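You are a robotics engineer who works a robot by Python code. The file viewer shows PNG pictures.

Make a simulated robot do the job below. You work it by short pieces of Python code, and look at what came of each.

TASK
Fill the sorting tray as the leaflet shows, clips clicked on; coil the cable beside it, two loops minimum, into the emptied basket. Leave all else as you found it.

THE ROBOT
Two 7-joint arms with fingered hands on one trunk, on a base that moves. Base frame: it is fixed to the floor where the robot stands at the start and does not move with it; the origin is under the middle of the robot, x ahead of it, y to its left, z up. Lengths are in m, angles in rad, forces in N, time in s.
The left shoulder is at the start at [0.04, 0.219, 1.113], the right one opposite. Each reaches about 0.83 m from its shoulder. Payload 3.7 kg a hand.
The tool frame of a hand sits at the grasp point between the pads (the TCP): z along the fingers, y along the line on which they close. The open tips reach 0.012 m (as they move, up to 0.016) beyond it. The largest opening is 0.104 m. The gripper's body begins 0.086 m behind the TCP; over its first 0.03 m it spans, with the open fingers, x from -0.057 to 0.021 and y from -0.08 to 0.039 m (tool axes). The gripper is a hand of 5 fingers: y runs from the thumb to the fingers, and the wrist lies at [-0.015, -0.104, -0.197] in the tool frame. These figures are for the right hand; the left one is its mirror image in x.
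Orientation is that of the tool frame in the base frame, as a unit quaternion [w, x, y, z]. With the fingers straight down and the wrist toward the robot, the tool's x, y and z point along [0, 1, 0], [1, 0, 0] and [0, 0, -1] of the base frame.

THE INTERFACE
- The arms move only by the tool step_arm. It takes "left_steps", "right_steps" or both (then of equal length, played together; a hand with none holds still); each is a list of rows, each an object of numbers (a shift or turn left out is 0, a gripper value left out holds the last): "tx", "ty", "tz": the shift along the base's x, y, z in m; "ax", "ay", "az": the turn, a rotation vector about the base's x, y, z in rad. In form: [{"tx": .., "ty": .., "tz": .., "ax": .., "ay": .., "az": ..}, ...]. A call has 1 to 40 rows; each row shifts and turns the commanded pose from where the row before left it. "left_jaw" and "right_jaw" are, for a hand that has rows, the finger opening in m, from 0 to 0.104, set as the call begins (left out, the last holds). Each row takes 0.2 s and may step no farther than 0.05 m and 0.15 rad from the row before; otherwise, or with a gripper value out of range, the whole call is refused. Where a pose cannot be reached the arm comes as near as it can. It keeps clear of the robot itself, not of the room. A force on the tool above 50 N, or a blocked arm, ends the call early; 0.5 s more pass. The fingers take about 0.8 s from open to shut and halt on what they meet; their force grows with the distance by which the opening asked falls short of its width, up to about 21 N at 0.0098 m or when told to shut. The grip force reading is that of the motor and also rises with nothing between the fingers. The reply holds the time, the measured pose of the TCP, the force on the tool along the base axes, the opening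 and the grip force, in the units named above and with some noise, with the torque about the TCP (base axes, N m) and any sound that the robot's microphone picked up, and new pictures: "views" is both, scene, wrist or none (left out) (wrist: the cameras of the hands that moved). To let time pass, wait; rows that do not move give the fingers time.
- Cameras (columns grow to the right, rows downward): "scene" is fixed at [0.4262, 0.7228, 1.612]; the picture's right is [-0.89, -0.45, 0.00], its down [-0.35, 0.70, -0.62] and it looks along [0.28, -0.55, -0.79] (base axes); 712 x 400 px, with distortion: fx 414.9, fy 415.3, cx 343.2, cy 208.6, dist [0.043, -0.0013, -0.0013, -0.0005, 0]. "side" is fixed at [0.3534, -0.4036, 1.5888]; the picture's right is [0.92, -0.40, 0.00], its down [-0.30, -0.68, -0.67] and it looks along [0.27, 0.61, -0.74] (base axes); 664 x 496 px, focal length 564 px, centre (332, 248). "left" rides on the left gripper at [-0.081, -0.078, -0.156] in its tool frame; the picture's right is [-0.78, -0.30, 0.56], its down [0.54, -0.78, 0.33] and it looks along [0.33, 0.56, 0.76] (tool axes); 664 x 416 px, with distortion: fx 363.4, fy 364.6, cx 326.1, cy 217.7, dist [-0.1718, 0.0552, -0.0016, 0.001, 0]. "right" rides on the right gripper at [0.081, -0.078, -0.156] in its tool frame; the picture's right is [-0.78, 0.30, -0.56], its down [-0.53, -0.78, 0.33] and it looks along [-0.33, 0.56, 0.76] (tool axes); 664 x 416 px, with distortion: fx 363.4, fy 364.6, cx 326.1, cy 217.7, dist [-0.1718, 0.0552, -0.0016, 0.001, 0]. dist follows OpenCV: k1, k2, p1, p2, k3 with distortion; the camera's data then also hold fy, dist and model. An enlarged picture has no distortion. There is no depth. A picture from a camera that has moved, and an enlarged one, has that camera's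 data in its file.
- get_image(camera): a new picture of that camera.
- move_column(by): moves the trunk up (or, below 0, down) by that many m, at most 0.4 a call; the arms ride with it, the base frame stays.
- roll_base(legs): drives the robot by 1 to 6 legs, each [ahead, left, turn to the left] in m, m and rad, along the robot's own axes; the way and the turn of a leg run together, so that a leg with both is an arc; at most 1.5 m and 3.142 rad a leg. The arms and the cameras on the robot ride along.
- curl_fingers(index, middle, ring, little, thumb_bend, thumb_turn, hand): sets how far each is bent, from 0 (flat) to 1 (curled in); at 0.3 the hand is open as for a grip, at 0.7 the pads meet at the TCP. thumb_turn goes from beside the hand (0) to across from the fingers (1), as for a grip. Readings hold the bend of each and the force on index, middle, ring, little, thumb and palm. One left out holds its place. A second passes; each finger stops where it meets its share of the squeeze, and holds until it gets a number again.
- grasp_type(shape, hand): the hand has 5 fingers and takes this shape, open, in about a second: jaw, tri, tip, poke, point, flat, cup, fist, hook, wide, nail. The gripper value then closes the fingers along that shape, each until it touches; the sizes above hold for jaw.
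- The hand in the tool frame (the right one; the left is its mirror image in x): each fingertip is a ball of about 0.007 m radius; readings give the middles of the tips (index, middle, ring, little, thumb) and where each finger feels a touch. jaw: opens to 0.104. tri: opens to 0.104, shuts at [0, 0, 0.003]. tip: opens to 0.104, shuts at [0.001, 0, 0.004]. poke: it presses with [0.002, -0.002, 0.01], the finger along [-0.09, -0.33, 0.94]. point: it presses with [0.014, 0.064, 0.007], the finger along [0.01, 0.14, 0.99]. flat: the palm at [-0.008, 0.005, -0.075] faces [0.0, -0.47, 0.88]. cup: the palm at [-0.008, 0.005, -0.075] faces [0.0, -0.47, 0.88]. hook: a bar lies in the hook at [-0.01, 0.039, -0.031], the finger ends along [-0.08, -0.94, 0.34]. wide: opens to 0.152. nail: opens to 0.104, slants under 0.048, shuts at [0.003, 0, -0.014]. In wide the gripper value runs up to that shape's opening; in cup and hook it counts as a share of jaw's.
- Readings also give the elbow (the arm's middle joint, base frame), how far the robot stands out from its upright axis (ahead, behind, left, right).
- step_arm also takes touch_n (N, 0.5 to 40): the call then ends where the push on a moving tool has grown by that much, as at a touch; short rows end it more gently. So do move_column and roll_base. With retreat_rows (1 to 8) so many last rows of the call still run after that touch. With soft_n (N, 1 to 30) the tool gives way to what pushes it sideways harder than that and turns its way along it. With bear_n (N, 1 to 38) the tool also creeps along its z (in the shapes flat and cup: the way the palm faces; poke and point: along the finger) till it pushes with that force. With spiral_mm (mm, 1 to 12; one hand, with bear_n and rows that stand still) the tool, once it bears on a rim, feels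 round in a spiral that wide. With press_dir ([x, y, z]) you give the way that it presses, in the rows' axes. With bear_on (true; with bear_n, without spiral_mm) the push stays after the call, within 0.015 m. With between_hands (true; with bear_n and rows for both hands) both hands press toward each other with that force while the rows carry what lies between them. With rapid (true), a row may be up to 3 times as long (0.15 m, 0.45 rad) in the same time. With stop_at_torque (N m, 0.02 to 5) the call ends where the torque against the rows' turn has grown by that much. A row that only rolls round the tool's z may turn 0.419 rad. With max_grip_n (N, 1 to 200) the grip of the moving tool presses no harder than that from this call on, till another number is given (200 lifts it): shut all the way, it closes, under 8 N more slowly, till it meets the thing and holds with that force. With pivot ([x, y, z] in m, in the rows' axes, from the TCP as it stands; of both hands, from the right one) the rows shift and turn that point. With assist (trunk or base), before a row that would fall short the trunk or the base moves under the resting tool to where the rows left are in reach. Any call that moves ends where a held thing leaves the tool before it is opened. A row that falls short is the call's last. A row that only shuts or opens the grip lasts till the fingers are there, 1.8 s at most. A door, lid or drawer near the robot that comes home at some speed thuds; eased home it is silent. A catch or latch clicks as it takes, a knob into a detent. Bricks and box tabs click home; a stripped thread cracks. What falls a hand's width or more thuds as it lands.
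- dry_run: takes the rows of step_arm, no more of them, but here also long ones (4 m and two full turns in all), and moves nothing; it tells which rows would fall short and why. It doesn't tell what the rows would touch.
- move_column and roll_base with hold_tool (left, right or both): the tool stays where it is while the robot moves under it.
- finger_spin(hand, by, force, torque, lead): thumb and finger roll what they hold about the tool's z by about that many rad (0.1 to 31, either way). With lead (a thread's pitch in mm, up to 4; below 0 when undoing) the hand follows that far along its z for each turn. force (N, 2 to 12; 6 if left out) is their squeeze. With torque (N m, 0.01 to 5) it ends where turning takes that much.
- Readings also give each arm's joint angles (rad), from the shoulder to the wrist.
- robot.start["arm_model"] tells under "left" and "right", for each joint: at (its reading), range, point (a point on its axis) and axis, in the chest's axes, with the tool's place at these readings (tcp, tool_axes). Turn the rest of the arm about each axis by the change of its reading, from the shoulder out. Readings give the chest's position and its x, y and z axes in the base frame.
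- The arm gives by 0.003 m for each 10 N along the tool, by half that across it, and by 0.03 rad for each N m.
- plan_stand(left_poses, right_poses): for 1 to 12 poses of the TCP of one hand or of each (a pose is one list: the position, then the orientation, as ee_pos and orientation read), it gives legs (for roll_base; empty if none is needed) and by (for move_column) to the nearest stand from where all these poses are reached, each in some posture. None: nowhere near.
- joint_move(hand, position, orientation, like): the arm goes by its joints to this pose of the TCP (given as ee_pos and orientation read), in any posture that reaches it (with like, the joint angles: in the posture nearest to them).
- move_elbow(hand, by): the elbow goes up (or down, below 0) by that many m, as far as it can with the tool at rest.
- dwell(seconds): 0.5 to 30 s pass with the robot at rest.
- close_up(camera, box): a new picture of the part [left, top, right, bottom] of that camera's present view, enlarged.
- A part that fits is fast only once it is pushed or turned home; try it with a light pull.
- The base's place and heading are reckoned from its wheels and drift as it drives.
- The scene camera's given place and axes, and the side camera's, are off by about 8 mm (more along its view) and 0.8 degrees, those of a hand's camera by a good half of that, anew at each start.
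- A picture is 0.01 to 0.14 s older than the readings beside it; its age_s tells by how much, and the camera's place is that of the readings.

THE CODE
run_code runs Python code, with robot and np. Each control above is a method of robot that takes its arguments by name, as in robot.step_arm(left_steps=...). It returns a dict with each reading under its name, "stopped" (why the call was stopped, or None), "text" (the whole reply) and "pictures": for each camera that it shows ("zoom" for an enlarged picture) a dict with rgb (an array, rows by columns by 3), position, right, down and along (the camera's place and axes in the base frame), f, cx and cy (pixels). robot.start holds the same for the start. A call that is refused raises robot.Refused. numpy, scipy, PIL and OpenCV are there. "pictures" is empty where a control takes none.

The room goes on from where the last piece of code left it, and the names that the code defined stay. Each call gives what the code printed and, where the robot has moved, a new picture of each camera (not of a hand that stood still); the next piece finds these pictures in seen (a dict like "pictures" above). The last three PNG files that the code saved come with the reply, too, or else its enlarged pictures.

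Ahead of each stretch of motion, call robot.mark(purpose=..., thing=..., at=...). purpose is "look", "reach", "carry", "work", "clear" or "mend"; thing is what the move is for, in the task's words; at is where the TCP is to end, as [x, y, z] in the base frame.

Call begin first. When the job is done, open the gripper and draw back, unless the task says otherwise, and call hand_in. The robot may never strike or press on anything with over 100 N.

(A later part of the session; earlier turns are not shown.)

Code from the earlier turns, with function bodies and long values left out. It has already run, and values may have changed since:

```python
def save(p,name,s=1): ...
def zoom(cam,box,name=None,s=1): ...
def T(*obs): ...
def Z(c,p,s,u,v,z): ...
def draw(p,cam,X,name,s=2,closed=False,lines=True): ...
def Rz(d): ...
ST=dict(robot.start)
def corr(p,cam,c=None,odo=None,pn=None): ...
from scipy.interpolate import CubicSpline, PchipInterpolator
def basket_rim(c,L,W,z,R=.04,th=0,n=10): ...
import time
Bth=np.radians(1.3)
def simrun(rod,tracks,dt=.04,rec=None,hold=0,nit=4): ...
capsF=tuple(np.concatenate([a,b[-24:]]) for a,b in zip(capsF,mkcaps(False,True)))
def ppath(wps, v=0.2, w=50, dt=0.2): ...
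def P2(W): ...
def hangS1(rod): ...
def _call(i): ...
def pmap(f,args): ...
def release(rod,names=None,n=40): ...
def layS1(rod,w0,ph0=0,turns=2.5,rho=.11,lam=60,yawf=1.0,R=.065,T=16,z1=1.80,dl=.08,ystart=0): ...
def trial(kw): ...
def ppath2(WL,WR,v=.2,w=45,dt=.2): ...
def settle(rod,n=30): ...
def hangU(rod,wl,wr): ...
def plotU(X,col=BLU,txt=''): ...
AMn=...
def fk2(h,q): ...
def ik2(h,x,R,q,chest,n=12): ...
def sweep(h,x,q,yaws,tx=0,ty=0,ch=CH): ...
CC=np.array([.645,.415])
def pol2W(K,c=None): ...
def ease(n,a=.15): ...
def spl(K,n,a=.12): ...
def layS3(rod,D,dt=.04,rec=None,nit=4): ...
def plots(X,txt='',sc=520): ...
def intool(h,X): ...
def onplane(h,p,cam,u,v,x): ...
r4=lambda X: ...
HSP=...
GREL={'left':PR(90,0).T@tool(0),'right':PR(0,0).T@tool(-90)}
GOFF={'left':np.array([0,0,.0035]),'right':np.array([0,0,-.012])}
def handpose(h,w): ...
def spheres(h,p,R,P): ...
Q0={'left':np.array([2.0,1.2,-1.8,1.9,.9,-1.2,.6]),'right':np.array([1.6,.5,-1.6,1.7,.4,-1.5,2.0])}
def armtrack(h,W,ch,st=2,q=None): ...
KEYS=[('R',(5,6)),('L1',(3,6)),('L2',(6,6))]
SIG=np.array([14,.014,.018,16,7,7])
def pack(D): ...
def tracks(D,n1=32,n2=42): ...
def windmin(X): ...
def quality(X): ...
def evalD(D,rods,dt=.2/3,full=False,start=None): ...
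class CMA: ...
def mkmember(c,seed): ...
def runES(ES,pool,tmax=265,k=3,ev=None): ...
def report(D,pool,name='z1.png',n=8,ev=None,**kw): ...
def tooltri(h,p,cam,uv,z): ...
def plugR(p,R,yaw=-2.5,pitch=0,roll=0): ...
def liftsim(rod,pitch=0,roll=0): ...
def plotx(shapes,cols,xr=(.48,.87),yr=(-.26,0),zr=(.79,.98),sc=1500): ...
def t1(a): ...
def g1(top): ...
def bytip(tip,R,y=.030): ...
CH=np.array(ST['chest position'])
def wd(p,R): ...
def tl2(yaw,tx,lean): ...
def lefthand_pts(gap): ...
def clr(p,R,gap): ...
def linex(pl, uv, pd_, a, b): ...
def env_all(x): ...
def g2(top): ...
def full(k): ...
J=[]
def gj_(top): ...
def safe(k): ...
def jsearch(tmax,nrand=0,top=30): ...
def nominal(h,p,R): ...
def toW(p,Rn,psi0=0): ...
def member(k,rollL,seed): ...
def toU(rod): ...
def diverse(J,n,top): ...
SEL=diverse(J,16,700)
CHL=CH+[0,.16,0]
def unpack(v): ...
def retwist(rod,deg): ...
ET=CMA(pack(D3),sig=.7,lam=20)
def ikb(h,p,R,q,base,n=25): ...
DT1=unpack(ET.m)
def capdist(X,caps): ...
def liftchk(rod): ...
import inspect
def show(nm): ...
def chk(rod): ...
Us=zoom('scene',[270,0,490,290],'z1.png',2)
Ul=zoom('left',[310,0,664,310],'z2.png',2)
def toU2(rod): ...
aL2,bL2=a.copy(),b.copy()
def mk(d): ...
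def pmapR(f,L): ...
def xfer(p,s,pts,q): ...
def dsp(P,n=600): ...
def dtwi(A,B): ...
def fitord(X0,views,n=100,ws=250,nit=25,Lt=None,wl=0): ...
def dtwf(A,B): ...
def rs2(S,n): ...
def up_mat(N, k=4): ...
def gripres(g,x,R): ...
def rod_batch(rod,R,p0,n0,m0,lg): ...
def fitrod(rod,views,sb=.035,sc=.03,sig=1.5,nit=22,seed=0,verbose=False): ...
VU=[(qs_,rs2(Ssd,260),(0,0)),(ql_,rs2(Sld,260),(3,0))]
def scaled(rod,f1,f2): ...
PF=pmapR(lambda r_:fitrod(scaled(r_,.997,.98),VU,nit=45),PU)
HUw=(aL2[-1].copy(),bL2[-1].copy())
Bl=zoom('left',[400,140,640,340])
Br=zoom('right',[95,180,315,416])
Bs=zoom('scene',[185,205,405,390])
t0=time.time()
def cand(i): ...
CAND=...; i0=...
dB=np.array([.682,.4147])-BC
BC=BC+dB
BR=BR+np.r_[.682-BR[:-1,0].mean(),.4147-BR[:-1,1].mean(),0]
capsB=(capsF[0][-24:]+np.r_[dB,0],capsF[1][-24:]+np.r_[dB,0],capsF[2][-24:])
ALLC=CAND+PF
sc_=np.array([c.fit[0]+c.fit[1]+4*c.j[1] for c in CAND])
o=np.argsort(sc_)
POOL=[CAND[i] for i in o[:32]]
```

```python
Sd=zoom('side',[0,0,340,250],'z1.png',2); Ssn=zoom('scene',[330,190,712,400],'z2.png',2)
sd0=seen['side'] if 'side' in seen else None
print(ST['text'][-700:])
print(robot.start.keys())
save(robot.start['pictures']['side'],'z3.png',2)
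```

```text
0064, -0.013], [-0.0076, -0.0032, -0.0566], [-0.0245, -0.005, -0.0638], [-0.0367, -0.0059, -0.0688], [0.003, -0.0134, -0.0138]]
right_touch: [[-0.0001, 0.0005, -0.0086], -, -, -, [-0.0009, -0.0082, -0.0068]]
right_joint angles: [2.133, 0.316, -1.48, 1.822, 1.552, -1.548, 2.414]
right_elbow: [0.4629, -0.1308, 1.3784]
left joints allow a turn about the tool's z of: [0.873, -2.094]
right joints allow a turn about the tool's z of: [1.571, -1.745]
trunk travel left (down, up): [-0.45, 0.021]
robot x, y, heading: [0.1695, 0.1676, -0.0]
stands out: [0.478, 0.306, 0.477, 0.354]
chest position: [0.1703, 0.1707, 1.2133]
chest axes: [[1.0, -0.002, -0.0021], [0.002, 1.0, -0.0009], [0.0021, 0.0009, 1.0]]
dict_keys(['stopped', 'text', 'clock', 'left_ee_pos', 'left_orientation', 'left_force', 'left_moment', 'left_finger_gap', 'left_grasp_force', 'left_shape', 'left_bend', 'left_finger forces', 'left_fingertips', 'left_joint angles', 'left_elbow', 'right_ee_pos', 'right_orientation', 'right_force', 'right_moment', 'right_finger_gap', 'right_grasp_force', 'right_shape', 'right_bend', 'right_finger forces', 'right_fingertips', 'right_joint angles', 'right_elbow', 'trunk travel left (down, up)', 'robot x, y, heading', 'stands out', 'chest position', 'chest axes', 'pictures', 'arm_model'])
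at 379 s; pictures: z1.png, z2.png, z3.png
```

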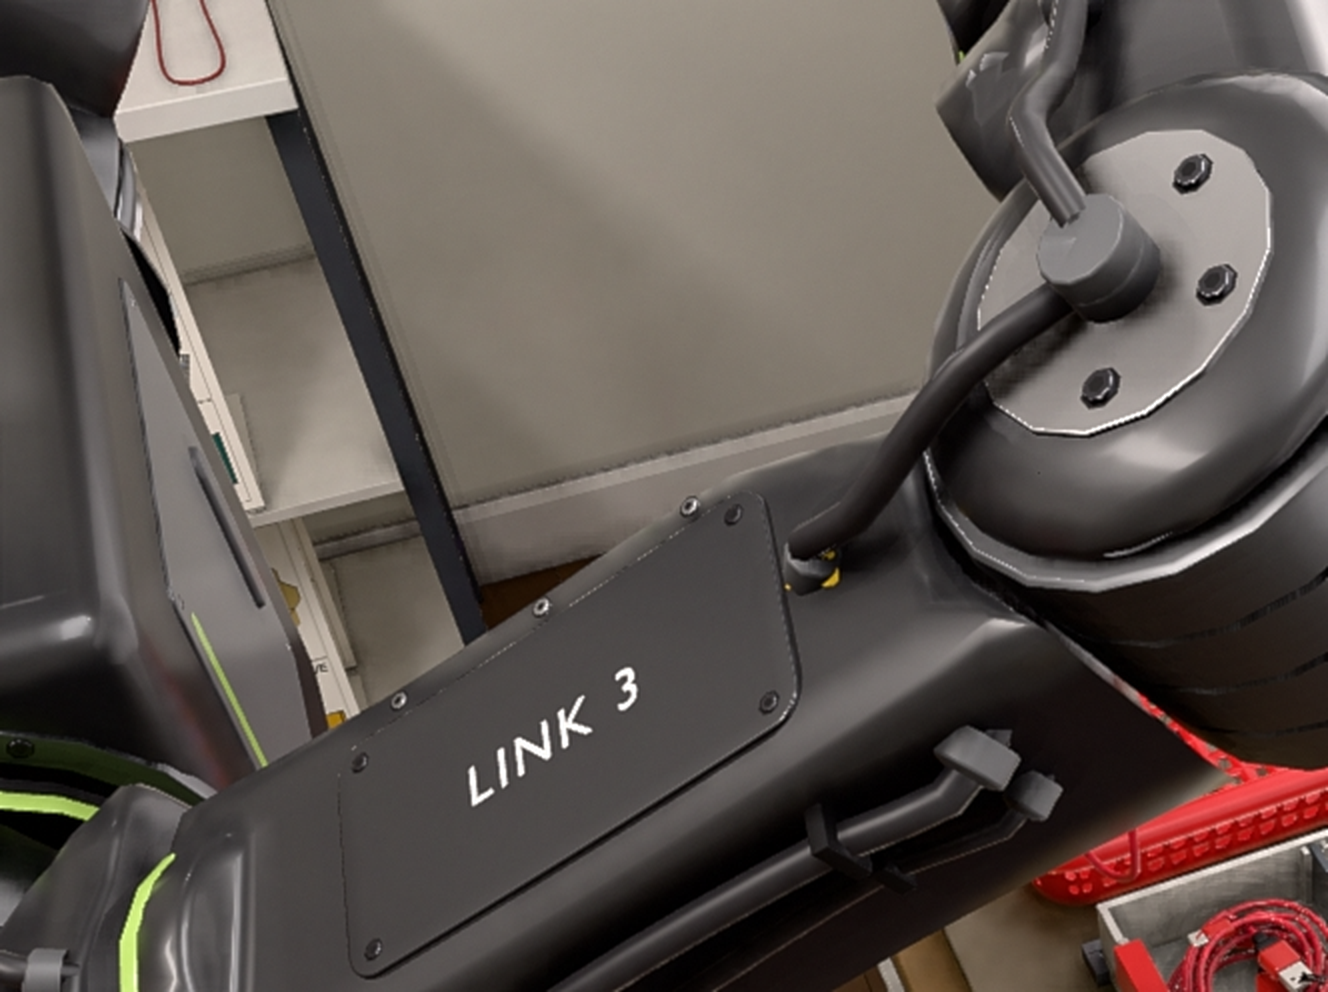

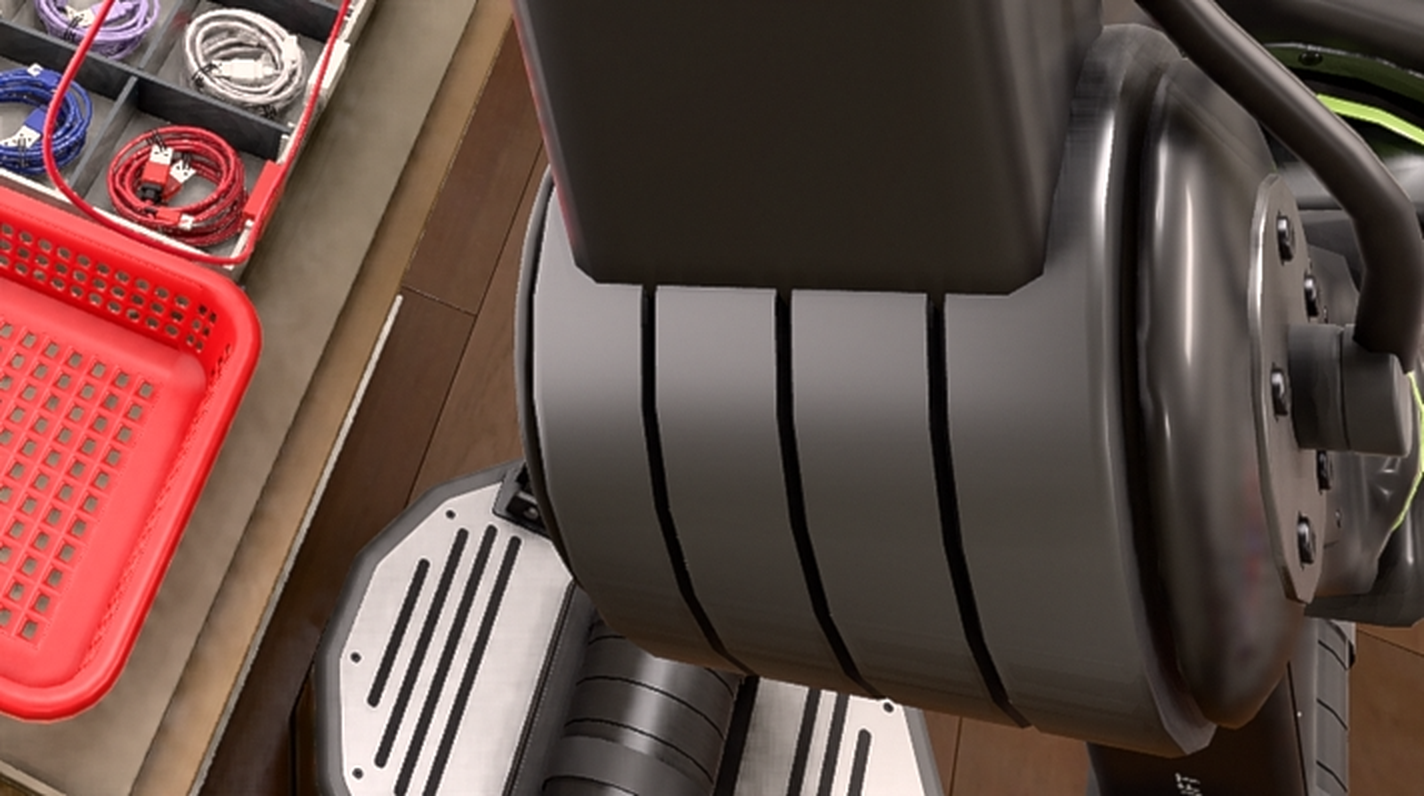

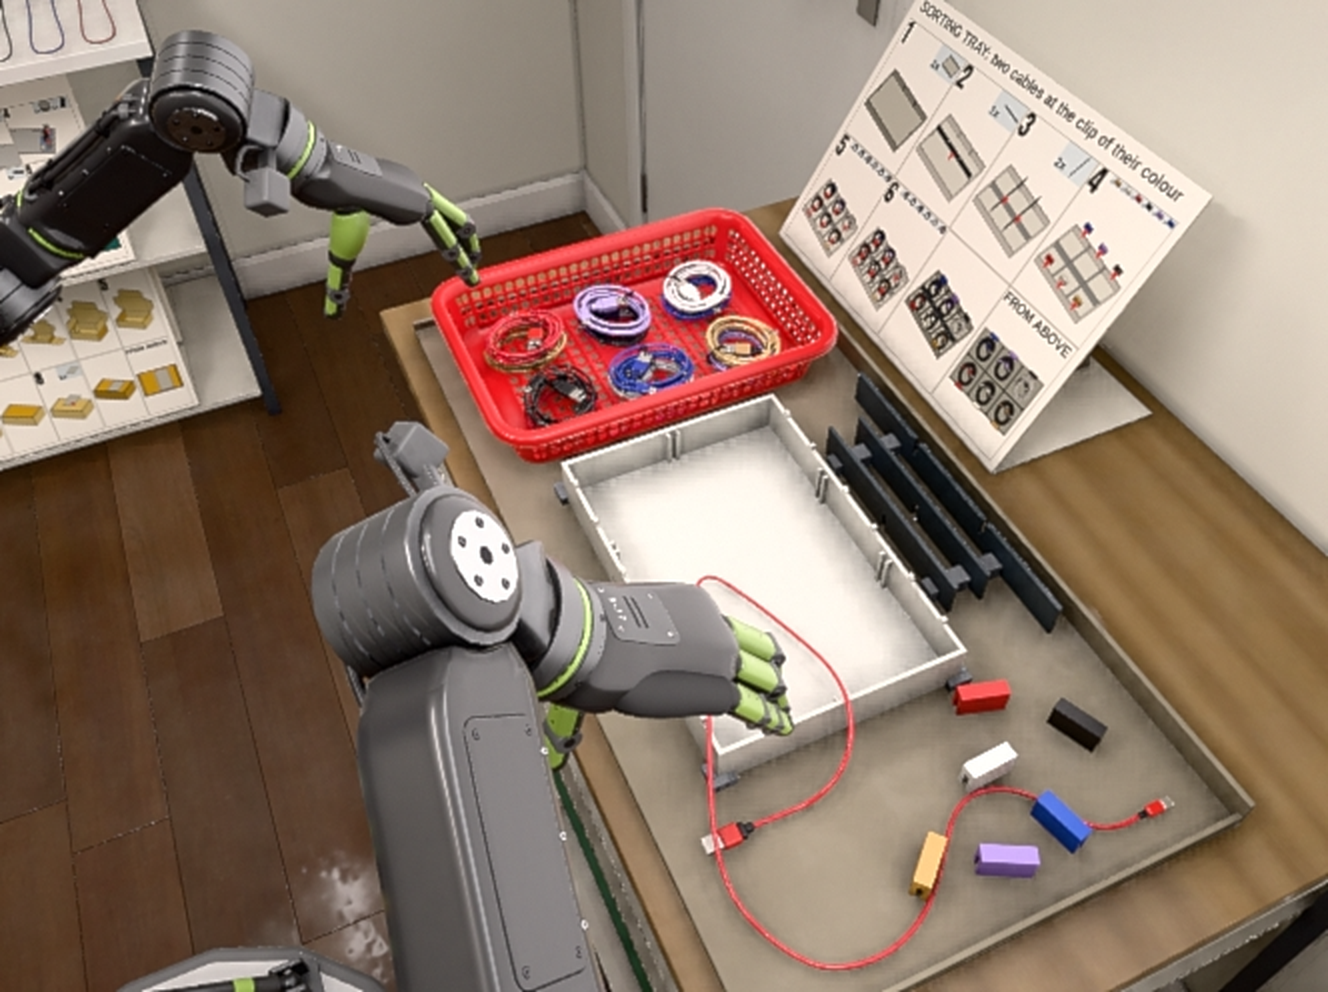

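```python
s0=robot.start['pictures']['side']; sn=robot.get_image(camera='scene')['pictures']['scene']
print('shelf leg',Z('side',s0,2,273,412,0),'wall',Z('side',s0,2,580,212,0))
LFc=[T(('side',s0,2,*a_),('scene',sn,2,*b_)) for a_,b_ in (((780,235),(345,610)),((990,470),(555,350)),((1212,195),(415,150)))]
print(LFc); print(np.round(HSP,3)); print(Q0, AMn['right']['rg'],AMn['left']['rg']); print(GREL,GOFF); print(CH)
draw(Sd,'side',[r_.x for r_ in POOL[:6]],'z1.png')
print({k:(type(v).__name__,getattr(v,'shape',None)) for k,v in ET.__dict__.items()}); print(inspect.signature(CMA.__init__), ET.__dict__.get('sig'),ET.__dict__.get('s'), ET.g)
```

```text
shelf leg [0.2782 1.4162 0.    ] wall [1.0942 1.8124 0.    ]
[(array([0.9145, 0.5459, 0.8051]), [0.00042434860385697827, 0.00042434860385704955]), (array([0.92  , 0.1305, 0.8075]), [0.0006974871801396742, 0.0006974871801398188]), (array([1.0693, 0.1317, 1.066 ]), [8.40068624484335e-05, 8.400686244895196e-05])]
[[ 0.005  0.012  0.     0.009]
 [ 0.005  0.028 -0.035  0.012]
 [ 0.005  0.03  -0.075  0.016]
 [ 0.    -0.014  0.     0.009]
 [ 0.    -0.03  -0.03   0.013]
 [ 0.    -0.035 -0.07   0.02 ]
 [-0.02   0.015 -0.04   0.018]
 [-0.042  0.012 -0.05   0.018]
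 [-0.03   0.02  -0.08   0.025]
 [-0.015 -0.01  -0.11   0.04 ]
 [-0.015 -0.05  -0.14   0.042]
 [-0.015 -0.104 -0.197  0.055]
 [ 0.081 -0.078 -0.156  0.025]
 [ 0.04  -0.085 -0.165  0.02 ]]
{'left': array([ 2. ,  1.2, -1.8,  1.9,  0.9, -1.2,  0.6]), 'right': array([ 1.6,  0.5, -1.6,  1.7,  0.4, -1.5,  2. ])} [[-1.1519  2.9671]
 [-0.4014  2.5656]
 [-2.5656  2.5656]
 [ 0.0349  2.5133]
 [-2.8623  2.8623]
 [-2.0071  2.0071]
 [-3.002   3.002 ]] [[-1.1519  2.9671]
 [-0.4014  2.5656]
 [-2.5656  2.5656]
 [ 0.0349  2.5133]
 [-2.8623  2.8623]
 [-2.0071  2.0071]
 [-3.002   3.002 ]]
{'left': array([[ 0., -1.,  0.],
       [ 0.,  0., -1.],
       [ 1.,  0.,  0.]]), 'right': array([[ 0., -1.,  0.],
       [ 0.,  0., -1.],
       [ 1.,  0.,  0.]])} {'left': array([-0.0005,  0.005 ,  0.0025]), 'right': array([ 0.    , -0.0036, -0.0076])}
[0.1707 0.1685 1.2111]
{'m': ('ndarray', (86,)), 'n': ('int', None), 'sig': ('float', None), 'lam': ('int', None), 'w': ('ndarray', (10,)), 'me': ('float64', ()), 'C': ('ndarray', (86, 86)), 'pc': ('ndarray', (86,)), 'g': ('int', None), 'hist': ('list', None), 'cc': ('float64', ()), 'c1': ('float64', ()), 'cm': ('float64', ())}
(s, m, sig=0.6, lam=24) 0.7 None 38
at 379 s; pictures: z1.png
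```

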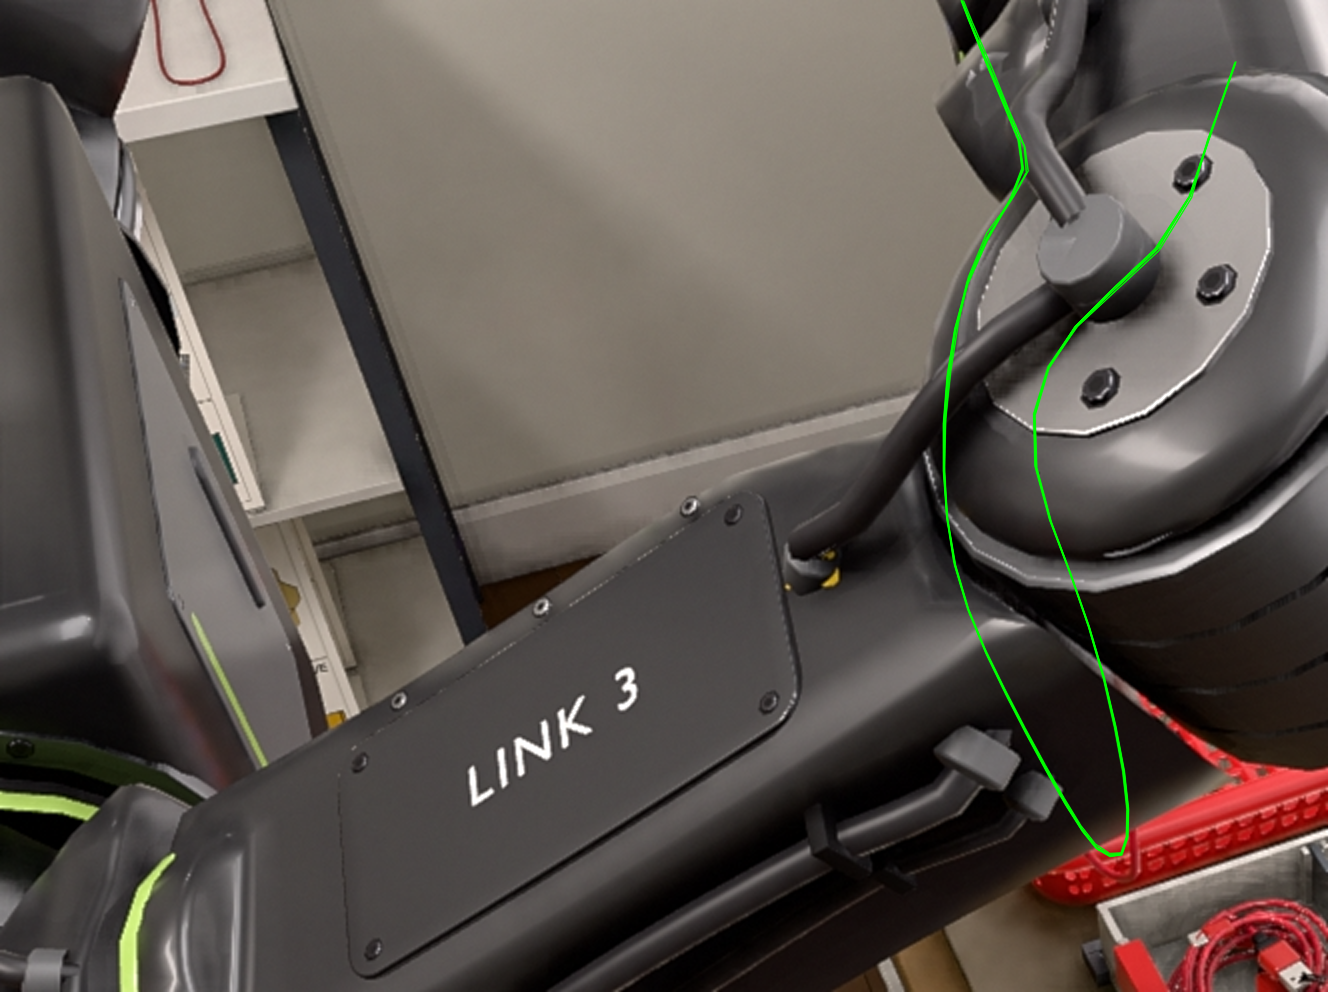

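```python
Sd2=zoom('side',[250,190,330,250],'z1.png',1.5)
```

```text
at 379 s; pictures: z1.png
```

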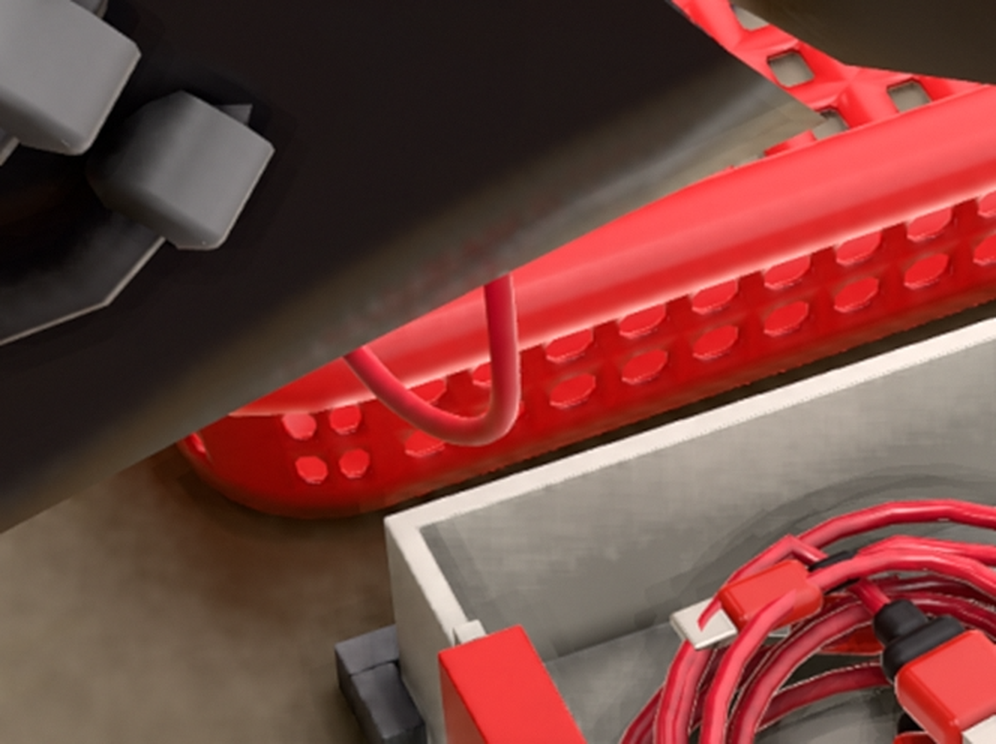

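```python
Sdd=rs2(dsp(np.array([(500,280),(504,340),(505,395),(495,425),(470,433),(440,423),(400,398),(357,355)])/1.5),40); qd_=corr(Sd2,'side')
fs=inspect.getsource(fitrod)
fs=fs.replace("for qq,S,(s0,s1) in views:\n            idx=np.arange(s0,len(Y)-s1); uv=proj(qq,Y[idx]); Pq=dtwf(uv,S); ok=np.ones(len(Pq),bool)",
"for qq,S,(s0,s1) in views:\n            part=s0<0; s0=abs(s0); idx=np.arange(s0,len(Y)-s1); uv=proj(qq,Y[idx]); Pq=np.c_[dtwi(S,uv),np.arange(len(S))] if part else dtwf(uv,S); ok=np.ones(len(Pq),bool)")
fs=fs.replace("np.sqrt(50/len(ia))))","np.sqrt(qq.get('wt',50)/len(ia))))").replace("w_*.35]","w_*qq.get('wtan',.35)]")
exec(fs); FS=fs
VU3=VU+[(dict(qd_,wt=10,wtan=.15),Sdd,(-30,60))]
def cand2(a_):
    i,f1=a_; r_=fitrod(scaled(toU2(member(J[i][1],78,i)),f1,.98),VU3,nit=40); r_.j=(i,J[i][0][0]); return r_
for f1 in (.997,1.01,1.02):
    o2=pmapR(cand2,[(i,f1) for i in o[:8]]); print(f1,np.round([c.fit[:2] for c in o2]).T.tolist(),[round(np.degrees((c.Om-c.O0)[:,2].sum())) for c in o2],[round(c.Lg,3) for c in o2])
draw(Sd2,'side',[r_.x for r_ in o2],'z1.png',1.5); draw(Us,'scene',[r_.x for r_ in o2],'z2.png'); draw(Ul,'left',[r_.x for r_ in o2],'z3.png')
```

```text
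0.997 [[42.0, 43.0, 47.0, 44.0, 50.0, 47.0, 50.0, 50.0], [57.0, 58.0, 58.0, 66.0, 59.0, 62.0, 58.0, 63.0]] [-93, -89, -93, -90, -103, -96, -90, -107] [np.float64(0.104), np.float64(0.105), np.float64(0.106), np.float64(0.117), np.float64(0.108), np.float64(0.116), np.float64(0.108), np.float64(0.115)]
1.01 [[33.0, 32.0, 35.0, 34.0, 39.0, 36.0, 38.0, 39.0], [49.0, 51.0, 51.0, 57.0, 52.0, 53.0, 51.0, 55.0]] [-94, -90, -95, -94, -105, -98, -92, -109] [np.float64(0.104), np.float64(0.105), np.float64(0.107), np.float64(0.118), np.float64(0.109), np.float64(0.117), np.float64(0.108), np.float64(0.116)]
1.02 [[29.0, 27.0, 30.0, 29.0, 34.0, 32.0, 33.0, 34.0], [46.0, 45.0, 45.0, 53.0, 47.0, 50.0, 45.0, 52.0]] [-96, -91, -94, -94, -104, -100, -92, -111] [np.float64(0.105), np.float64(0.105), np.float64(0.107), np.float64(0.119), np.float64(0.109), np.float64(0.118), np.float64(0.108), np.float64(0.116)]
at 379 s; pictures: z1.png, z2.png, z3.png
```

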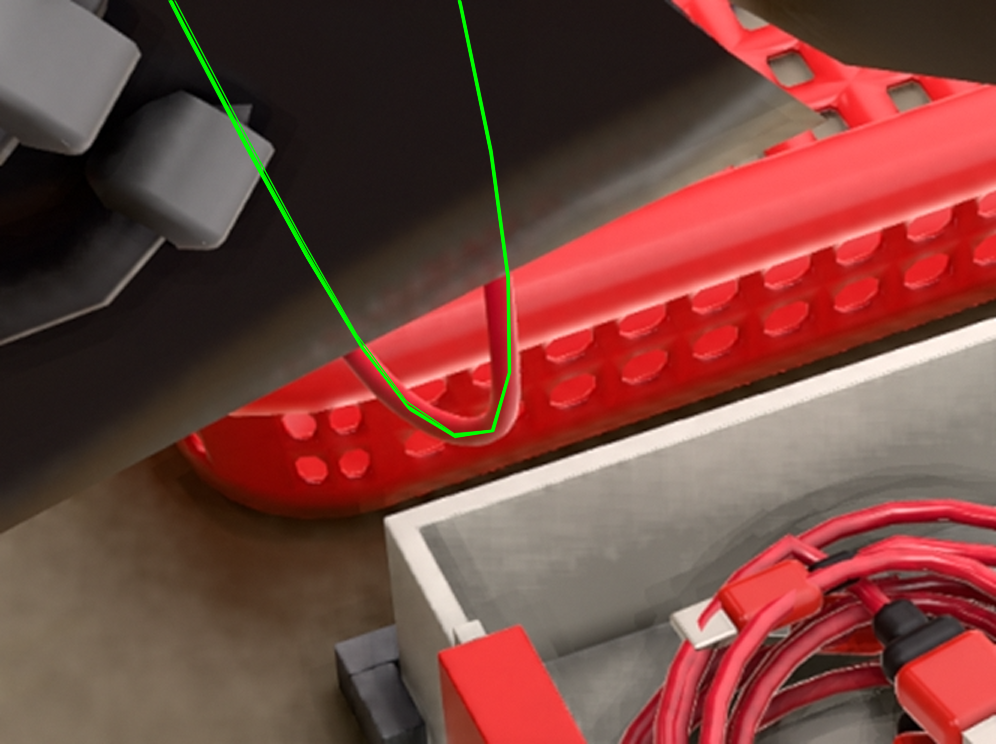

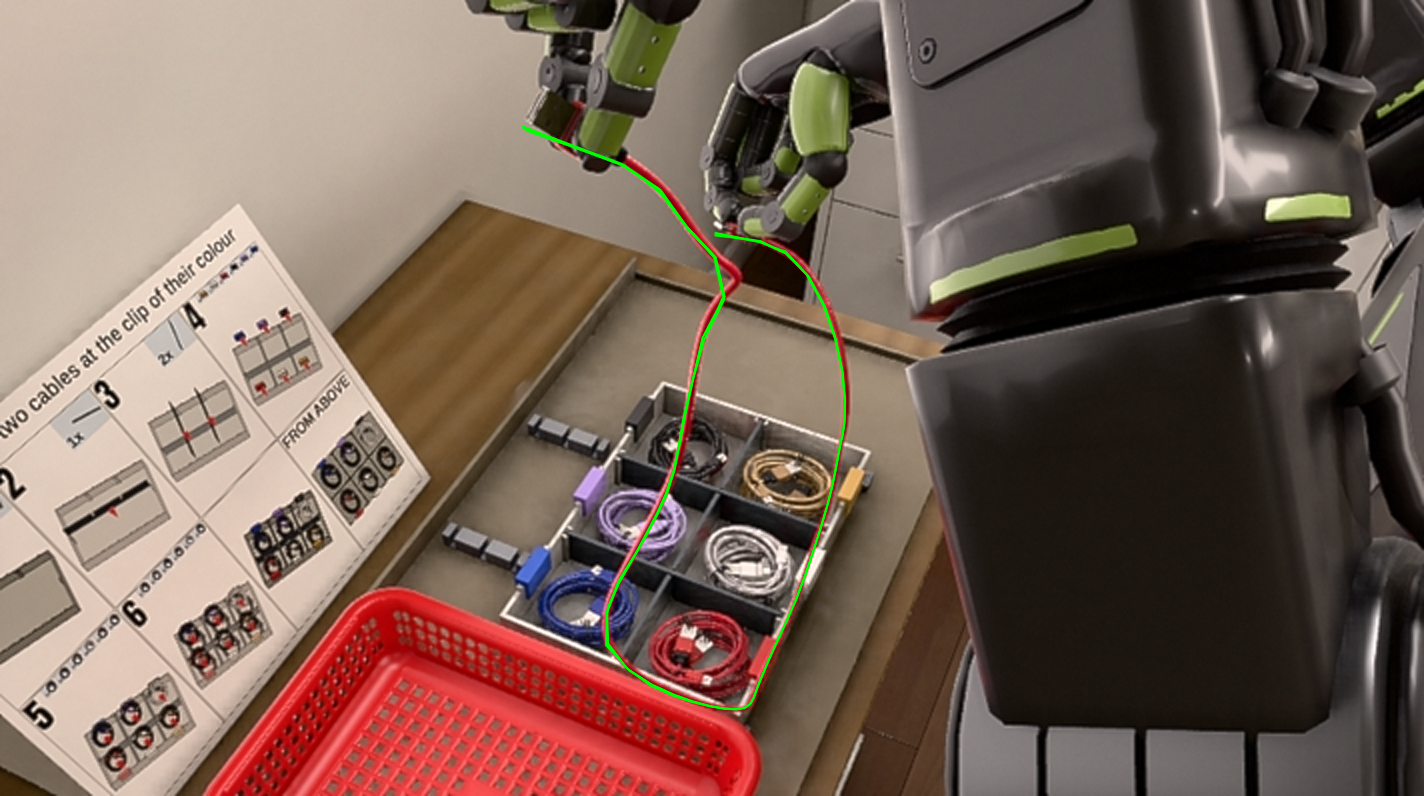

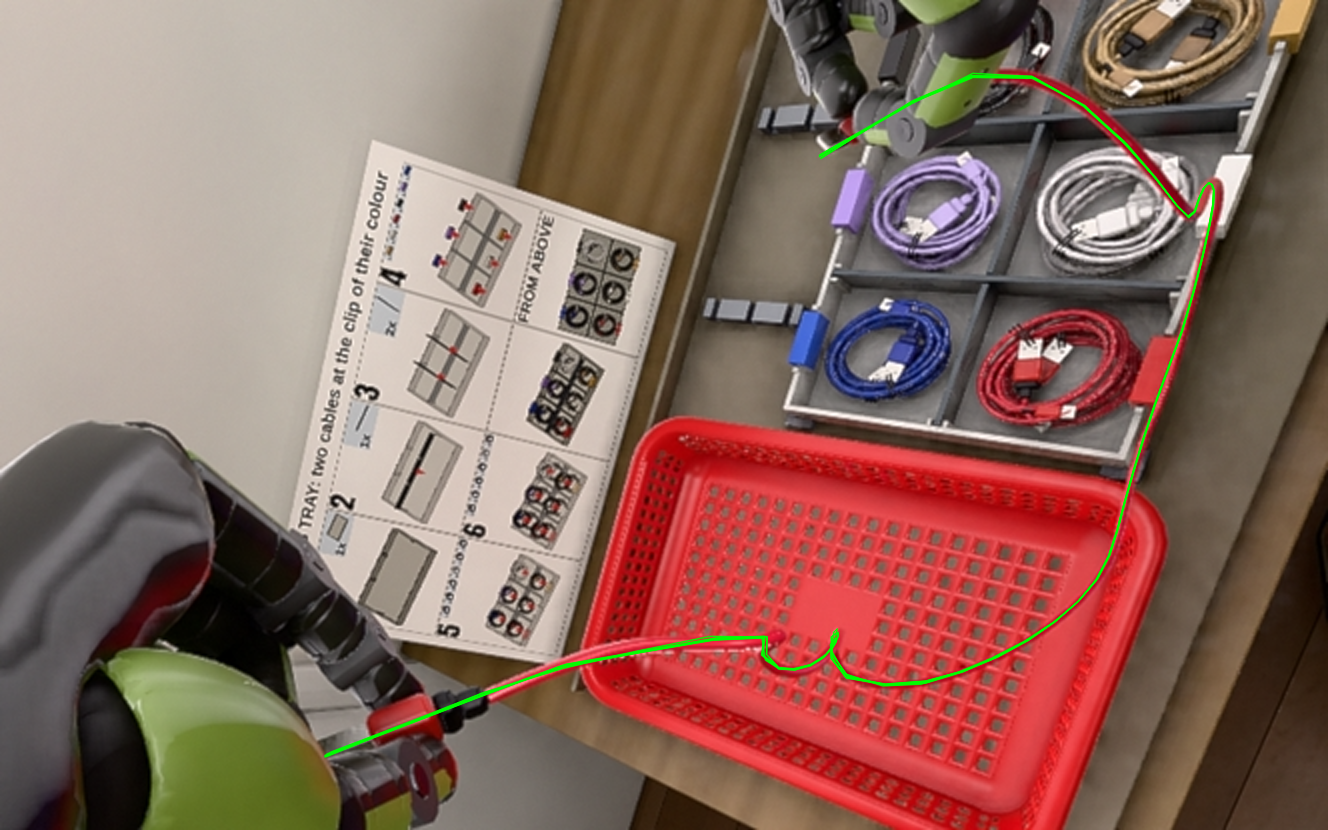

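```python
idx_=list(o[:30])+list(o[32:100:4])
POOL0=pmapR(cand2,[(i,1.022) for i in idx_])
for r_ in POOL0: r_.caps=capsB
print([(round(c.fit[0]+c.fit[1]),round(np.degrees((c.Om-c.O0)[:,2].sum()))) for c in POOL0])
def vary(a_):
    k,r_=a_; r_=r_.clone(); g=np.random.default_rng(k); r_.mu=float(np.exp(g.uniform(np.log(.45),np.log(1.7))))
    if k%3==0: r_.ky=100.; r_.ty=300.
    ii=np.arange(r_.M-1); Lc=np.linalg.cholesky(.02**2*np.exp(-.5*((ii[:,None]-ii)/3.)**2)+.02**2*np.eye(len(ii))); d=Lc@g.normal(size=(len(ii),3)); d[:,2]=d[:,2]*.5+g.normal()*.008
    r_.O0=r_.O0+d; r_.Oh=r_.Oh+d; r_.K=r_.K*np.exp(g.normal()*.12); settle(r_,25); return r_
POOL=pmapR(vary,list(enumerate(POOL0)))
BASE0=np.array([.1695,.1676]); Q0N={h:np.array(ST[h+'_joint angles']) for h in ('left','right')}; CAMS=np.array([.426,.723,1.612])
LFa,LFb,LFd=np.array([.9145,.5459,.805]),np.array([.92,.1305,.805]),np.array([1.0693,.1317,1.066])
def leafd(A):
    u=LFa-LFb; v=LFd-LFb; d=A[:,:3]-LFb; a_=np.clip(d@u/(u@u),0,1); b_=np.clip(d@v/(v@v),0,1); return (np.linalg.norm(d-a_[:,None]*u-b_[:,None]*v,axis=1)-A[:,3]).min()
def onbase(w,B):
    w=np.array(w,float); w[:2]=BASE0+[0,B[0]]+Rz(B[1])[:2,:2]@(w[:2]-BASE0); w[3]+=B[1]; return w
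def W2pol(w,c,a0):
    d=w[:2]-c; a_=np.degrees(np.arctan2(d[1],d[0])); return np.r_[(a_-a0+180)%360-180+a0,np.linalg.norm(d),w[2:]]
def splt(K,t,n,a=.12): return PchipInterpolator(t,np.array(K,float))(ease(n,a))
def tracks2(D,n1=40,n2=42):
    c=D['c']; B=D['B']; wl,wr=onbase(HUw[0],B),onbase(HUw[1],B)
    KL=np.vstack([W2pol(wl,c,D['L1'][0,0]),D['L1']]); KR=np.vstack([W2pol(wr,c,D['R'][0,0]),D['R']])
    return pol2W(splt(KL,[0,.24,.62,1],n1),c),pol2W(splt(KR,[0,.24,.43,.62,.81,1],n1),c),pol2W(spl(np.vstack([D['L1'][-1:],D['L2']]),n2),c)
def armtrack2(h,W,B,st,q):
    out=[]; pen=0; rg=AMn[h]['rg']
    for k in list(range(0,len(W)-1,st))+[len(W)-1]:
        p,R=handpose(h,W[k]); q,e,P=ikb(h,p,R,q,(0,B[0],B[1],0),6); A=spheres(h,p,R,P); out.append((k,q,e,A))
        m=np.minimum(q-rg[:,0],rg[:,1]-q); m[3]=min(q[3]-.5,rg[3,1]-q[3]); pen+=e*30+np.maximum(.12-m,0).sum()*1.5+max(.04-leafd(A),0)*10+max(.09-(np.linalg.norm(A[:,:3]-CAMS,axis=1)-A[:,3]).min(),0)*5
    return out,pen/len(out)*5
def moved(rod,B):
    rod=rod.clone(); Rb=Rz(B[1]); o_=np.r_[BASE0,0]; f=lambda x:(x-o_)@Rb.T+o_+[0,B[0],0]; rod.x=f(rod.x); rod.p0=f(rod.p0); rod.R=Rb@rod.R; rod.u=rod.u*0; rod.v=rod.v*0
    for g in rod.grips.values(): g['pos']=f(g['pos']); g['R']=Rb@g['R']
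    return rod
def evalD2(D,rods,dt=.2/3,full=False):
    WL1,WR,WL2=tracks2(D); B=D['B']
    AL1,p1=armtrack2('left',WL1,B,4,Q0N['left']); AR,p2=armtrack2('right',WR,B,4,Q0N['right']); AL2,p3=armtrack2('left',WL2,B,3,AL1[-1][1]); pen=p1+p2+p3
    for (k,_,_,A),(_,_,_,B_) in zip(AL1,AR):
        d=np.linalg.norm(A[:,None,:3]-B_[None,:,:3],axis=2)-A[:,None,3]-B_[None,:,3]; pen+=max(.04-d.min(),0)*6
    for k,_,_,A in AR+AL2:
        G=env_all(np.c_[A[:9,:2],np.full(9,.863)])[0][1]; G=np.where(G==1,-.01,G); pen+=(np.maximum(A[:9,3]+.012-G,0)*(A[:9,2]-A[:9,3]<.88)).max()*8
    for W in (WR,WL2,WL1): pen+=np.abs(np.diff(W[:,:3],2,axis=0)).sum()*1.+np.abs(np.diff(W[:,3:],2,axis=0)).sum()*.002
    Q=[]; outs=[]
    for rod in rods:
        rod=moved(rod,B); o1=[rod.x.copy()]+simrun(rod,{'L':P2(WL1),'R':P2(WR)},dt=dt,rec=1); rod.grips.pop('R')
        for j in range(int(.7/dt)): rod.step(dt)
        o2=[rod.x.copy()]+simrun(rod,{'L':P2(WL2)},dt=dt,rec=1); rod.grips.pop('L')
        for j in range(int(1.2/dt)): rod.step(dt)
        c=0
        for AA,o_,sl in ((AR,o1,slice(9,None)),(AL1,o1,slice(0,-9)),(AL2,o2,slice(0,-9))):
            for k,_,_,A in AA:
                X=o_[k][sl]; X=X[X[:,2]>.824]
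                if len(X): c+=max(.02-(np.linalg.norm(X[:,None]-A[None,:,:3],axis=2)-A[:,3]).min(),0)*5
        Q.append(quality(rod.x)-c); outs.append((o1,o2,rod.x.copy(),c))
    return (np.array(Q),pen,outs,(AL1,AR,AL2)) if full else (np.array(Q),pen)
pack0,unpack0=pack,unpack
def pack(D): return np.r_[pack0(D),(D['B'][0]-.16)/.025,D['B'][1]/5]
def unpack(v):
    D=unpack0(v[:-2]); D['B']=np.array([np.clip(.16+v[-2]*.025,.08,.28),np.clip(v[-1]*5,-30,15)]); return D
D2=dict(DT1,B=np.array([.16,0.])); t0=time.time(); report(D2,POOL,ev=evalD2,n=10); print(time.time()-t0)
```

```text
[(74, -95), (71, -91), (74, -94), (81, -94), (79, -104), (81, -100), (78, -93), (85, -111), (76, -106), (83, -107), (84, -110), (92, -77), (85, -107), (86, -73), (85, -107), (85, -120), (85, -115), (87, -115), (90, -67), (96, -80), (88, -115), (94, -83), (98, -85), (94, -71), (96, -136), (100, -87), (96, -97), (109, -109), (94, -111), (96, -114), (112, -89), (108, -115), (113, -84), (113, -108), (112, -95), (111, -91), (117, -115), (112, -100), (113, -111), (117, -97), (115, -98), (124, -109), (124, -104), (130, -101), (127, -94), (132, -100), (130, -101)]
Q [4.1 3.8 4.2 3.1 4.1 4.2 4.  3.3 4.1 4.1 4.  3.7 4.2 4.3 4.2 4.1 4.1 4.1 3.7 4.1 4.1 3.8 3.9 4.3 4.  3.8 4.3 3.9 4.2 3.8 2.9 4.2 3.9 3.7 3.  3.8 3.9 4.  3.8
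 3.7 3.5 4.  3.3 4.1 3.8 3.8 4.3] mean 3.9 pen 1.27 clear 0.01
R [[-37.327, 0.044, 1.13, 50.045, 35.0, 33.591], [-51.403, 0.066, 1.063, 74.165, 35.0, -15.294], [23.331, 0.059, 1.008, 124.562, 11.45, 12.363], [144.018, 0.03, 0.919, 228.347, -5.0, 6.784], [205.481, 0.002, 0.832, 237.299, -2.0, 12.92]]
L1 [[88.68, 0.108, 1.379, 34.724, 12.584, 13.12], [74.358, 0.188, 1.292, 44.478, 11.579, -15.23], [59.734, 0.235, 1.258, 34.607, 33.484, -11.797]]
L2 [[-11.011, 0.111, 1.22, 36.727, 17.958, -16.649], [-71.756, 0.113, 1.122, 6.163, 14.215, -23.04], [-147.812, 0.069, 1.004, -5.731, -9.141, 26.363], [-238.644, 0.106, 0.971, -51.553, -2.29, 8.92], [-295.798, 0.065, 0.893, -78.443, 3.696, 28.408], [-411.906, 0.06, 0.838, -122.455, -18.0, 22.413]]
c [0.637, 0.432]
B [0.16, 0.0]
19.997542142868042
at 379 s; pictures: z1.png
```

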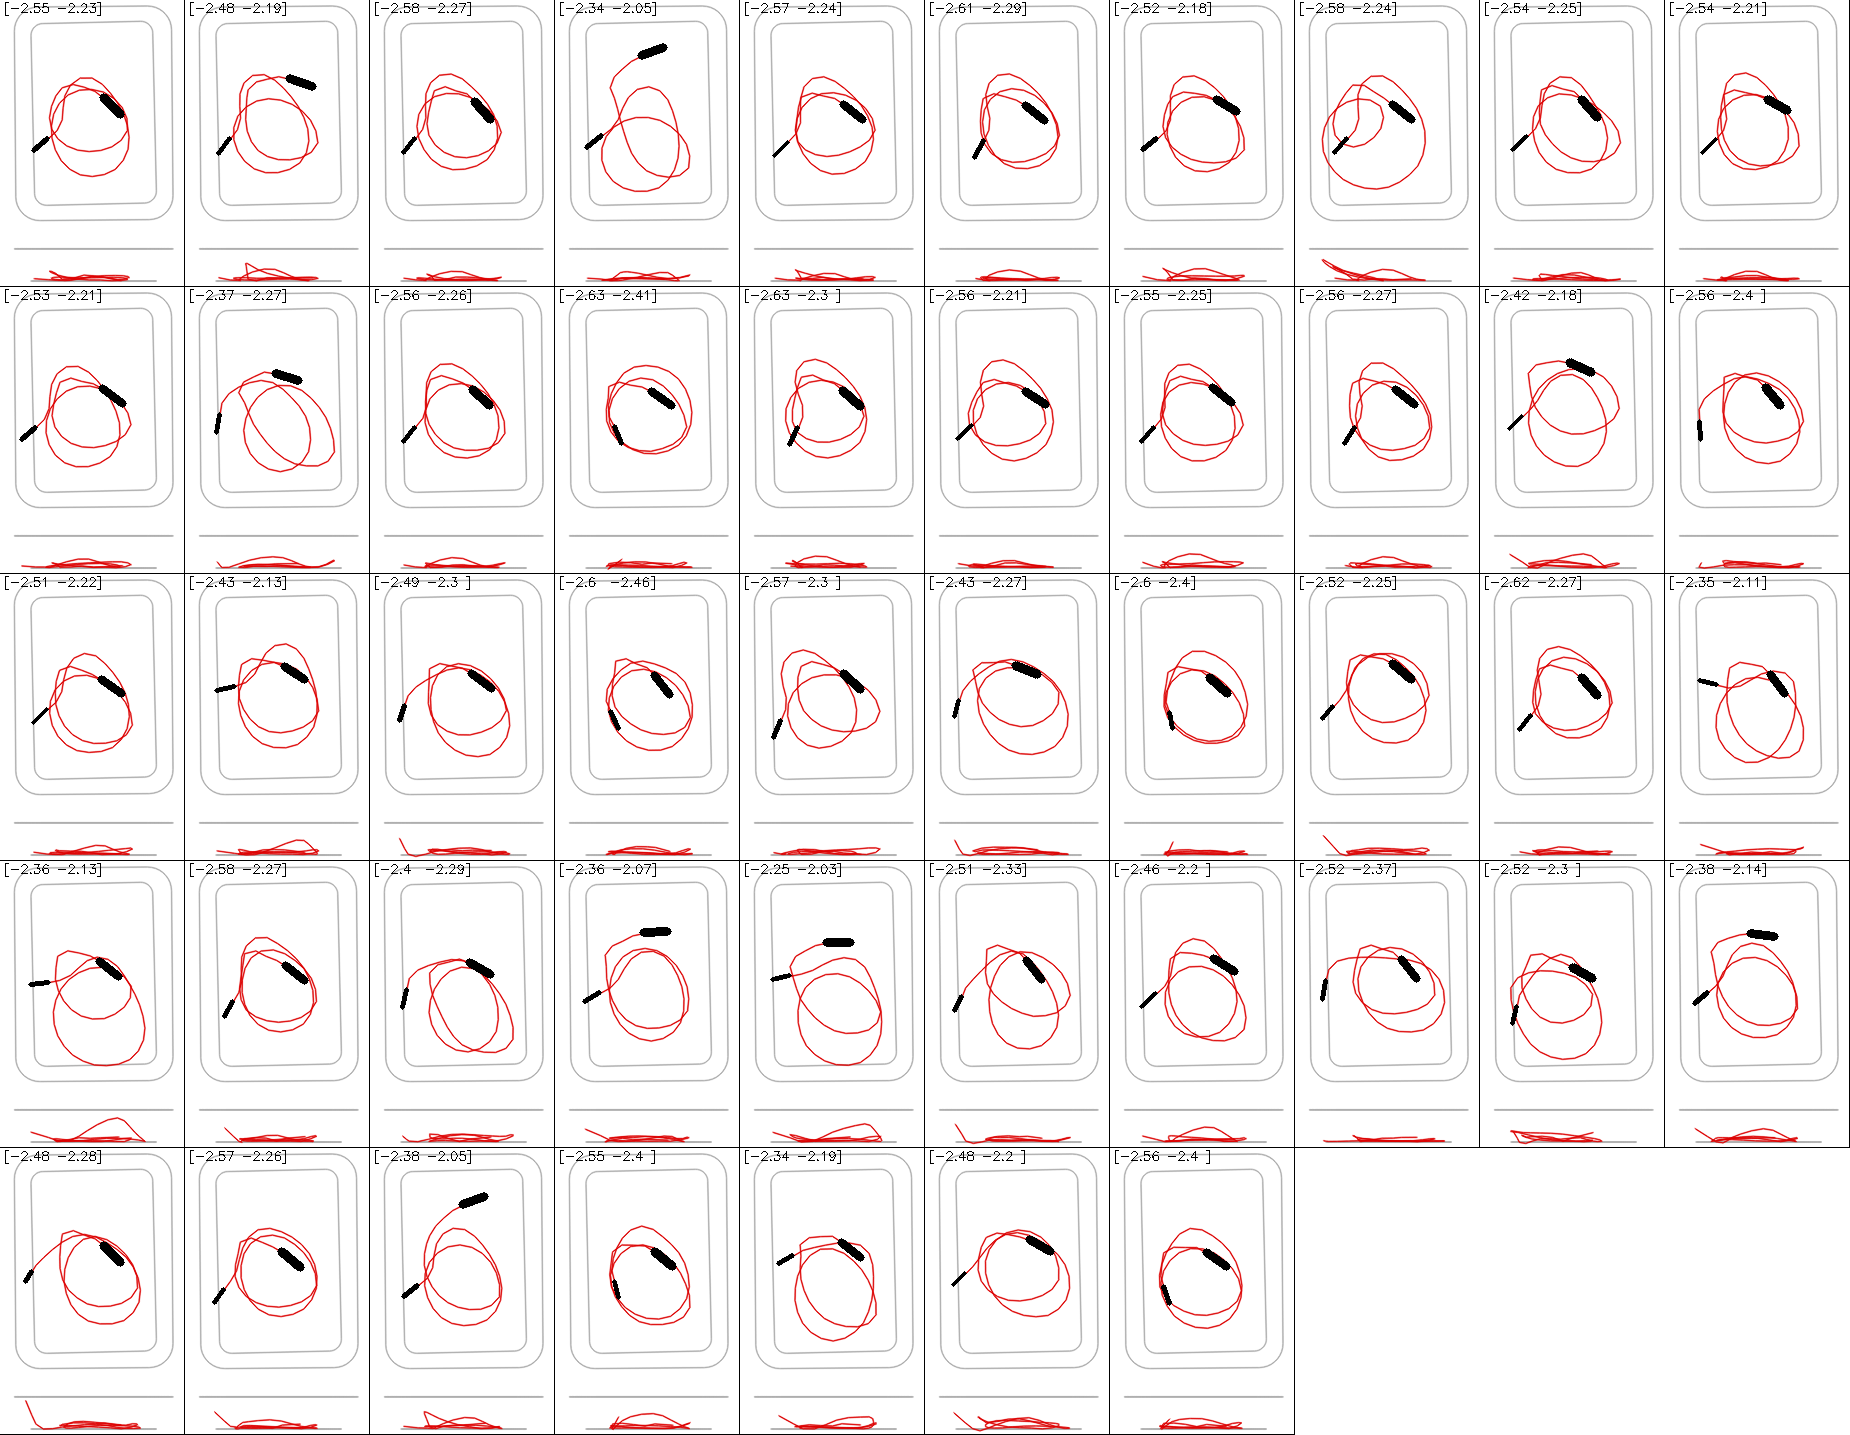

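```python
D3=dict(R=np.array([[-37,.044,1.13,52,33,16],[-45,.064,1.063,78,28,8],[23,.059,1.0,130,14,10],[135,.033,.919,210,2,9],[205,.01,.832,237,-2,12.]]),
 L1=np.array([[89,.12,1.379,45,16,6],[74,.18,1.30,42,18,-6],[60,.22,1.258,38,22,-12.]]),
 L2=np.array([[-5,.125,1.21,32,17,-16],[-72,.11,1.12,12,10,-10],[-148,.08,1.02,-14,0,8],[-235,.095,.96,-48,-2,18],[-305,.068,.893,-82,-5,24],[-412,.06,.838,-122,-16,22.]]),c=np.array([.64,.43]),B=np.array([.16,0.]))
report(D3,POOL[:40],ev=evalD2,n=10)
import os; print(os.cpu_count())
E3=CMA(pack(D3),sig=.45,lam=20); runES(E3,POOL,tmax=235,k=3,ev=evalD2)
```

```text
Q [ 4.   4.1  4.1  3.   4.2  4.2  4.   4.1  4.   4.1  2.8  3.6  4.2  4.4  4.2  4.1  4.   4.1  3.7  4.2  4.2 -0.7  3.9  4.2  4.   3.7  4.2  4.   4.2  3.3  3.3
  4.1  3.9  3.2  3.2  3.6  4.   3.5  4.2  3.3] mean 3.77 pen 0.86 clear 0.01
R [[-37.0, 0.044, 1.13, 52.0, 33.0, 16.0], [-45.0, 0.064, 1.063, 78.0, 28.0, 8.0], [23.0, 0.059, 1.0, 130.0, 14.0, 10.0], [135.0, 0.033, 0.919, 210.0, 2.0, 9.0], [205.0, 0.01, 0.832, 237.0, -2.0, 12.0]]
L1 [[89.0, 0.12, 1.379, 45.0, 16.0, 6.0], [74.0, 0.18, 1.3, 42.0, 18.0, -6.0], [60.0, 0.22, 1.258, 38.0, 22.0, -12.0]]
L2 [[-5.0, 0.125, 1.21, 32.0, 17.0, -16.0], [-72.0, 0.11, 1.12, 12.0, 10.0, -10.0], [-148.0, 0.08, 1.02, -14.0, 0.0, 8.0], [-235.0, 0.095, 0.96, -48.0, -2.0, 18.0], [-305.0, 0.068, 0.893, -82.0, -5.0, 24.0], [-412.0, 0.06, 0.838, -122.0, -16.0, 22.0]]
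c [0.64, 0.43]
B [0.16, 0.0]
2
8 [[2.49 2.83 2.24 2.41 2.99 2.74 2.8  2.84]
 [2.91 3.13 2.91 3.02 3.27 3.06 3.07 3.16]]
at 379 s; pictures: z1.png
```

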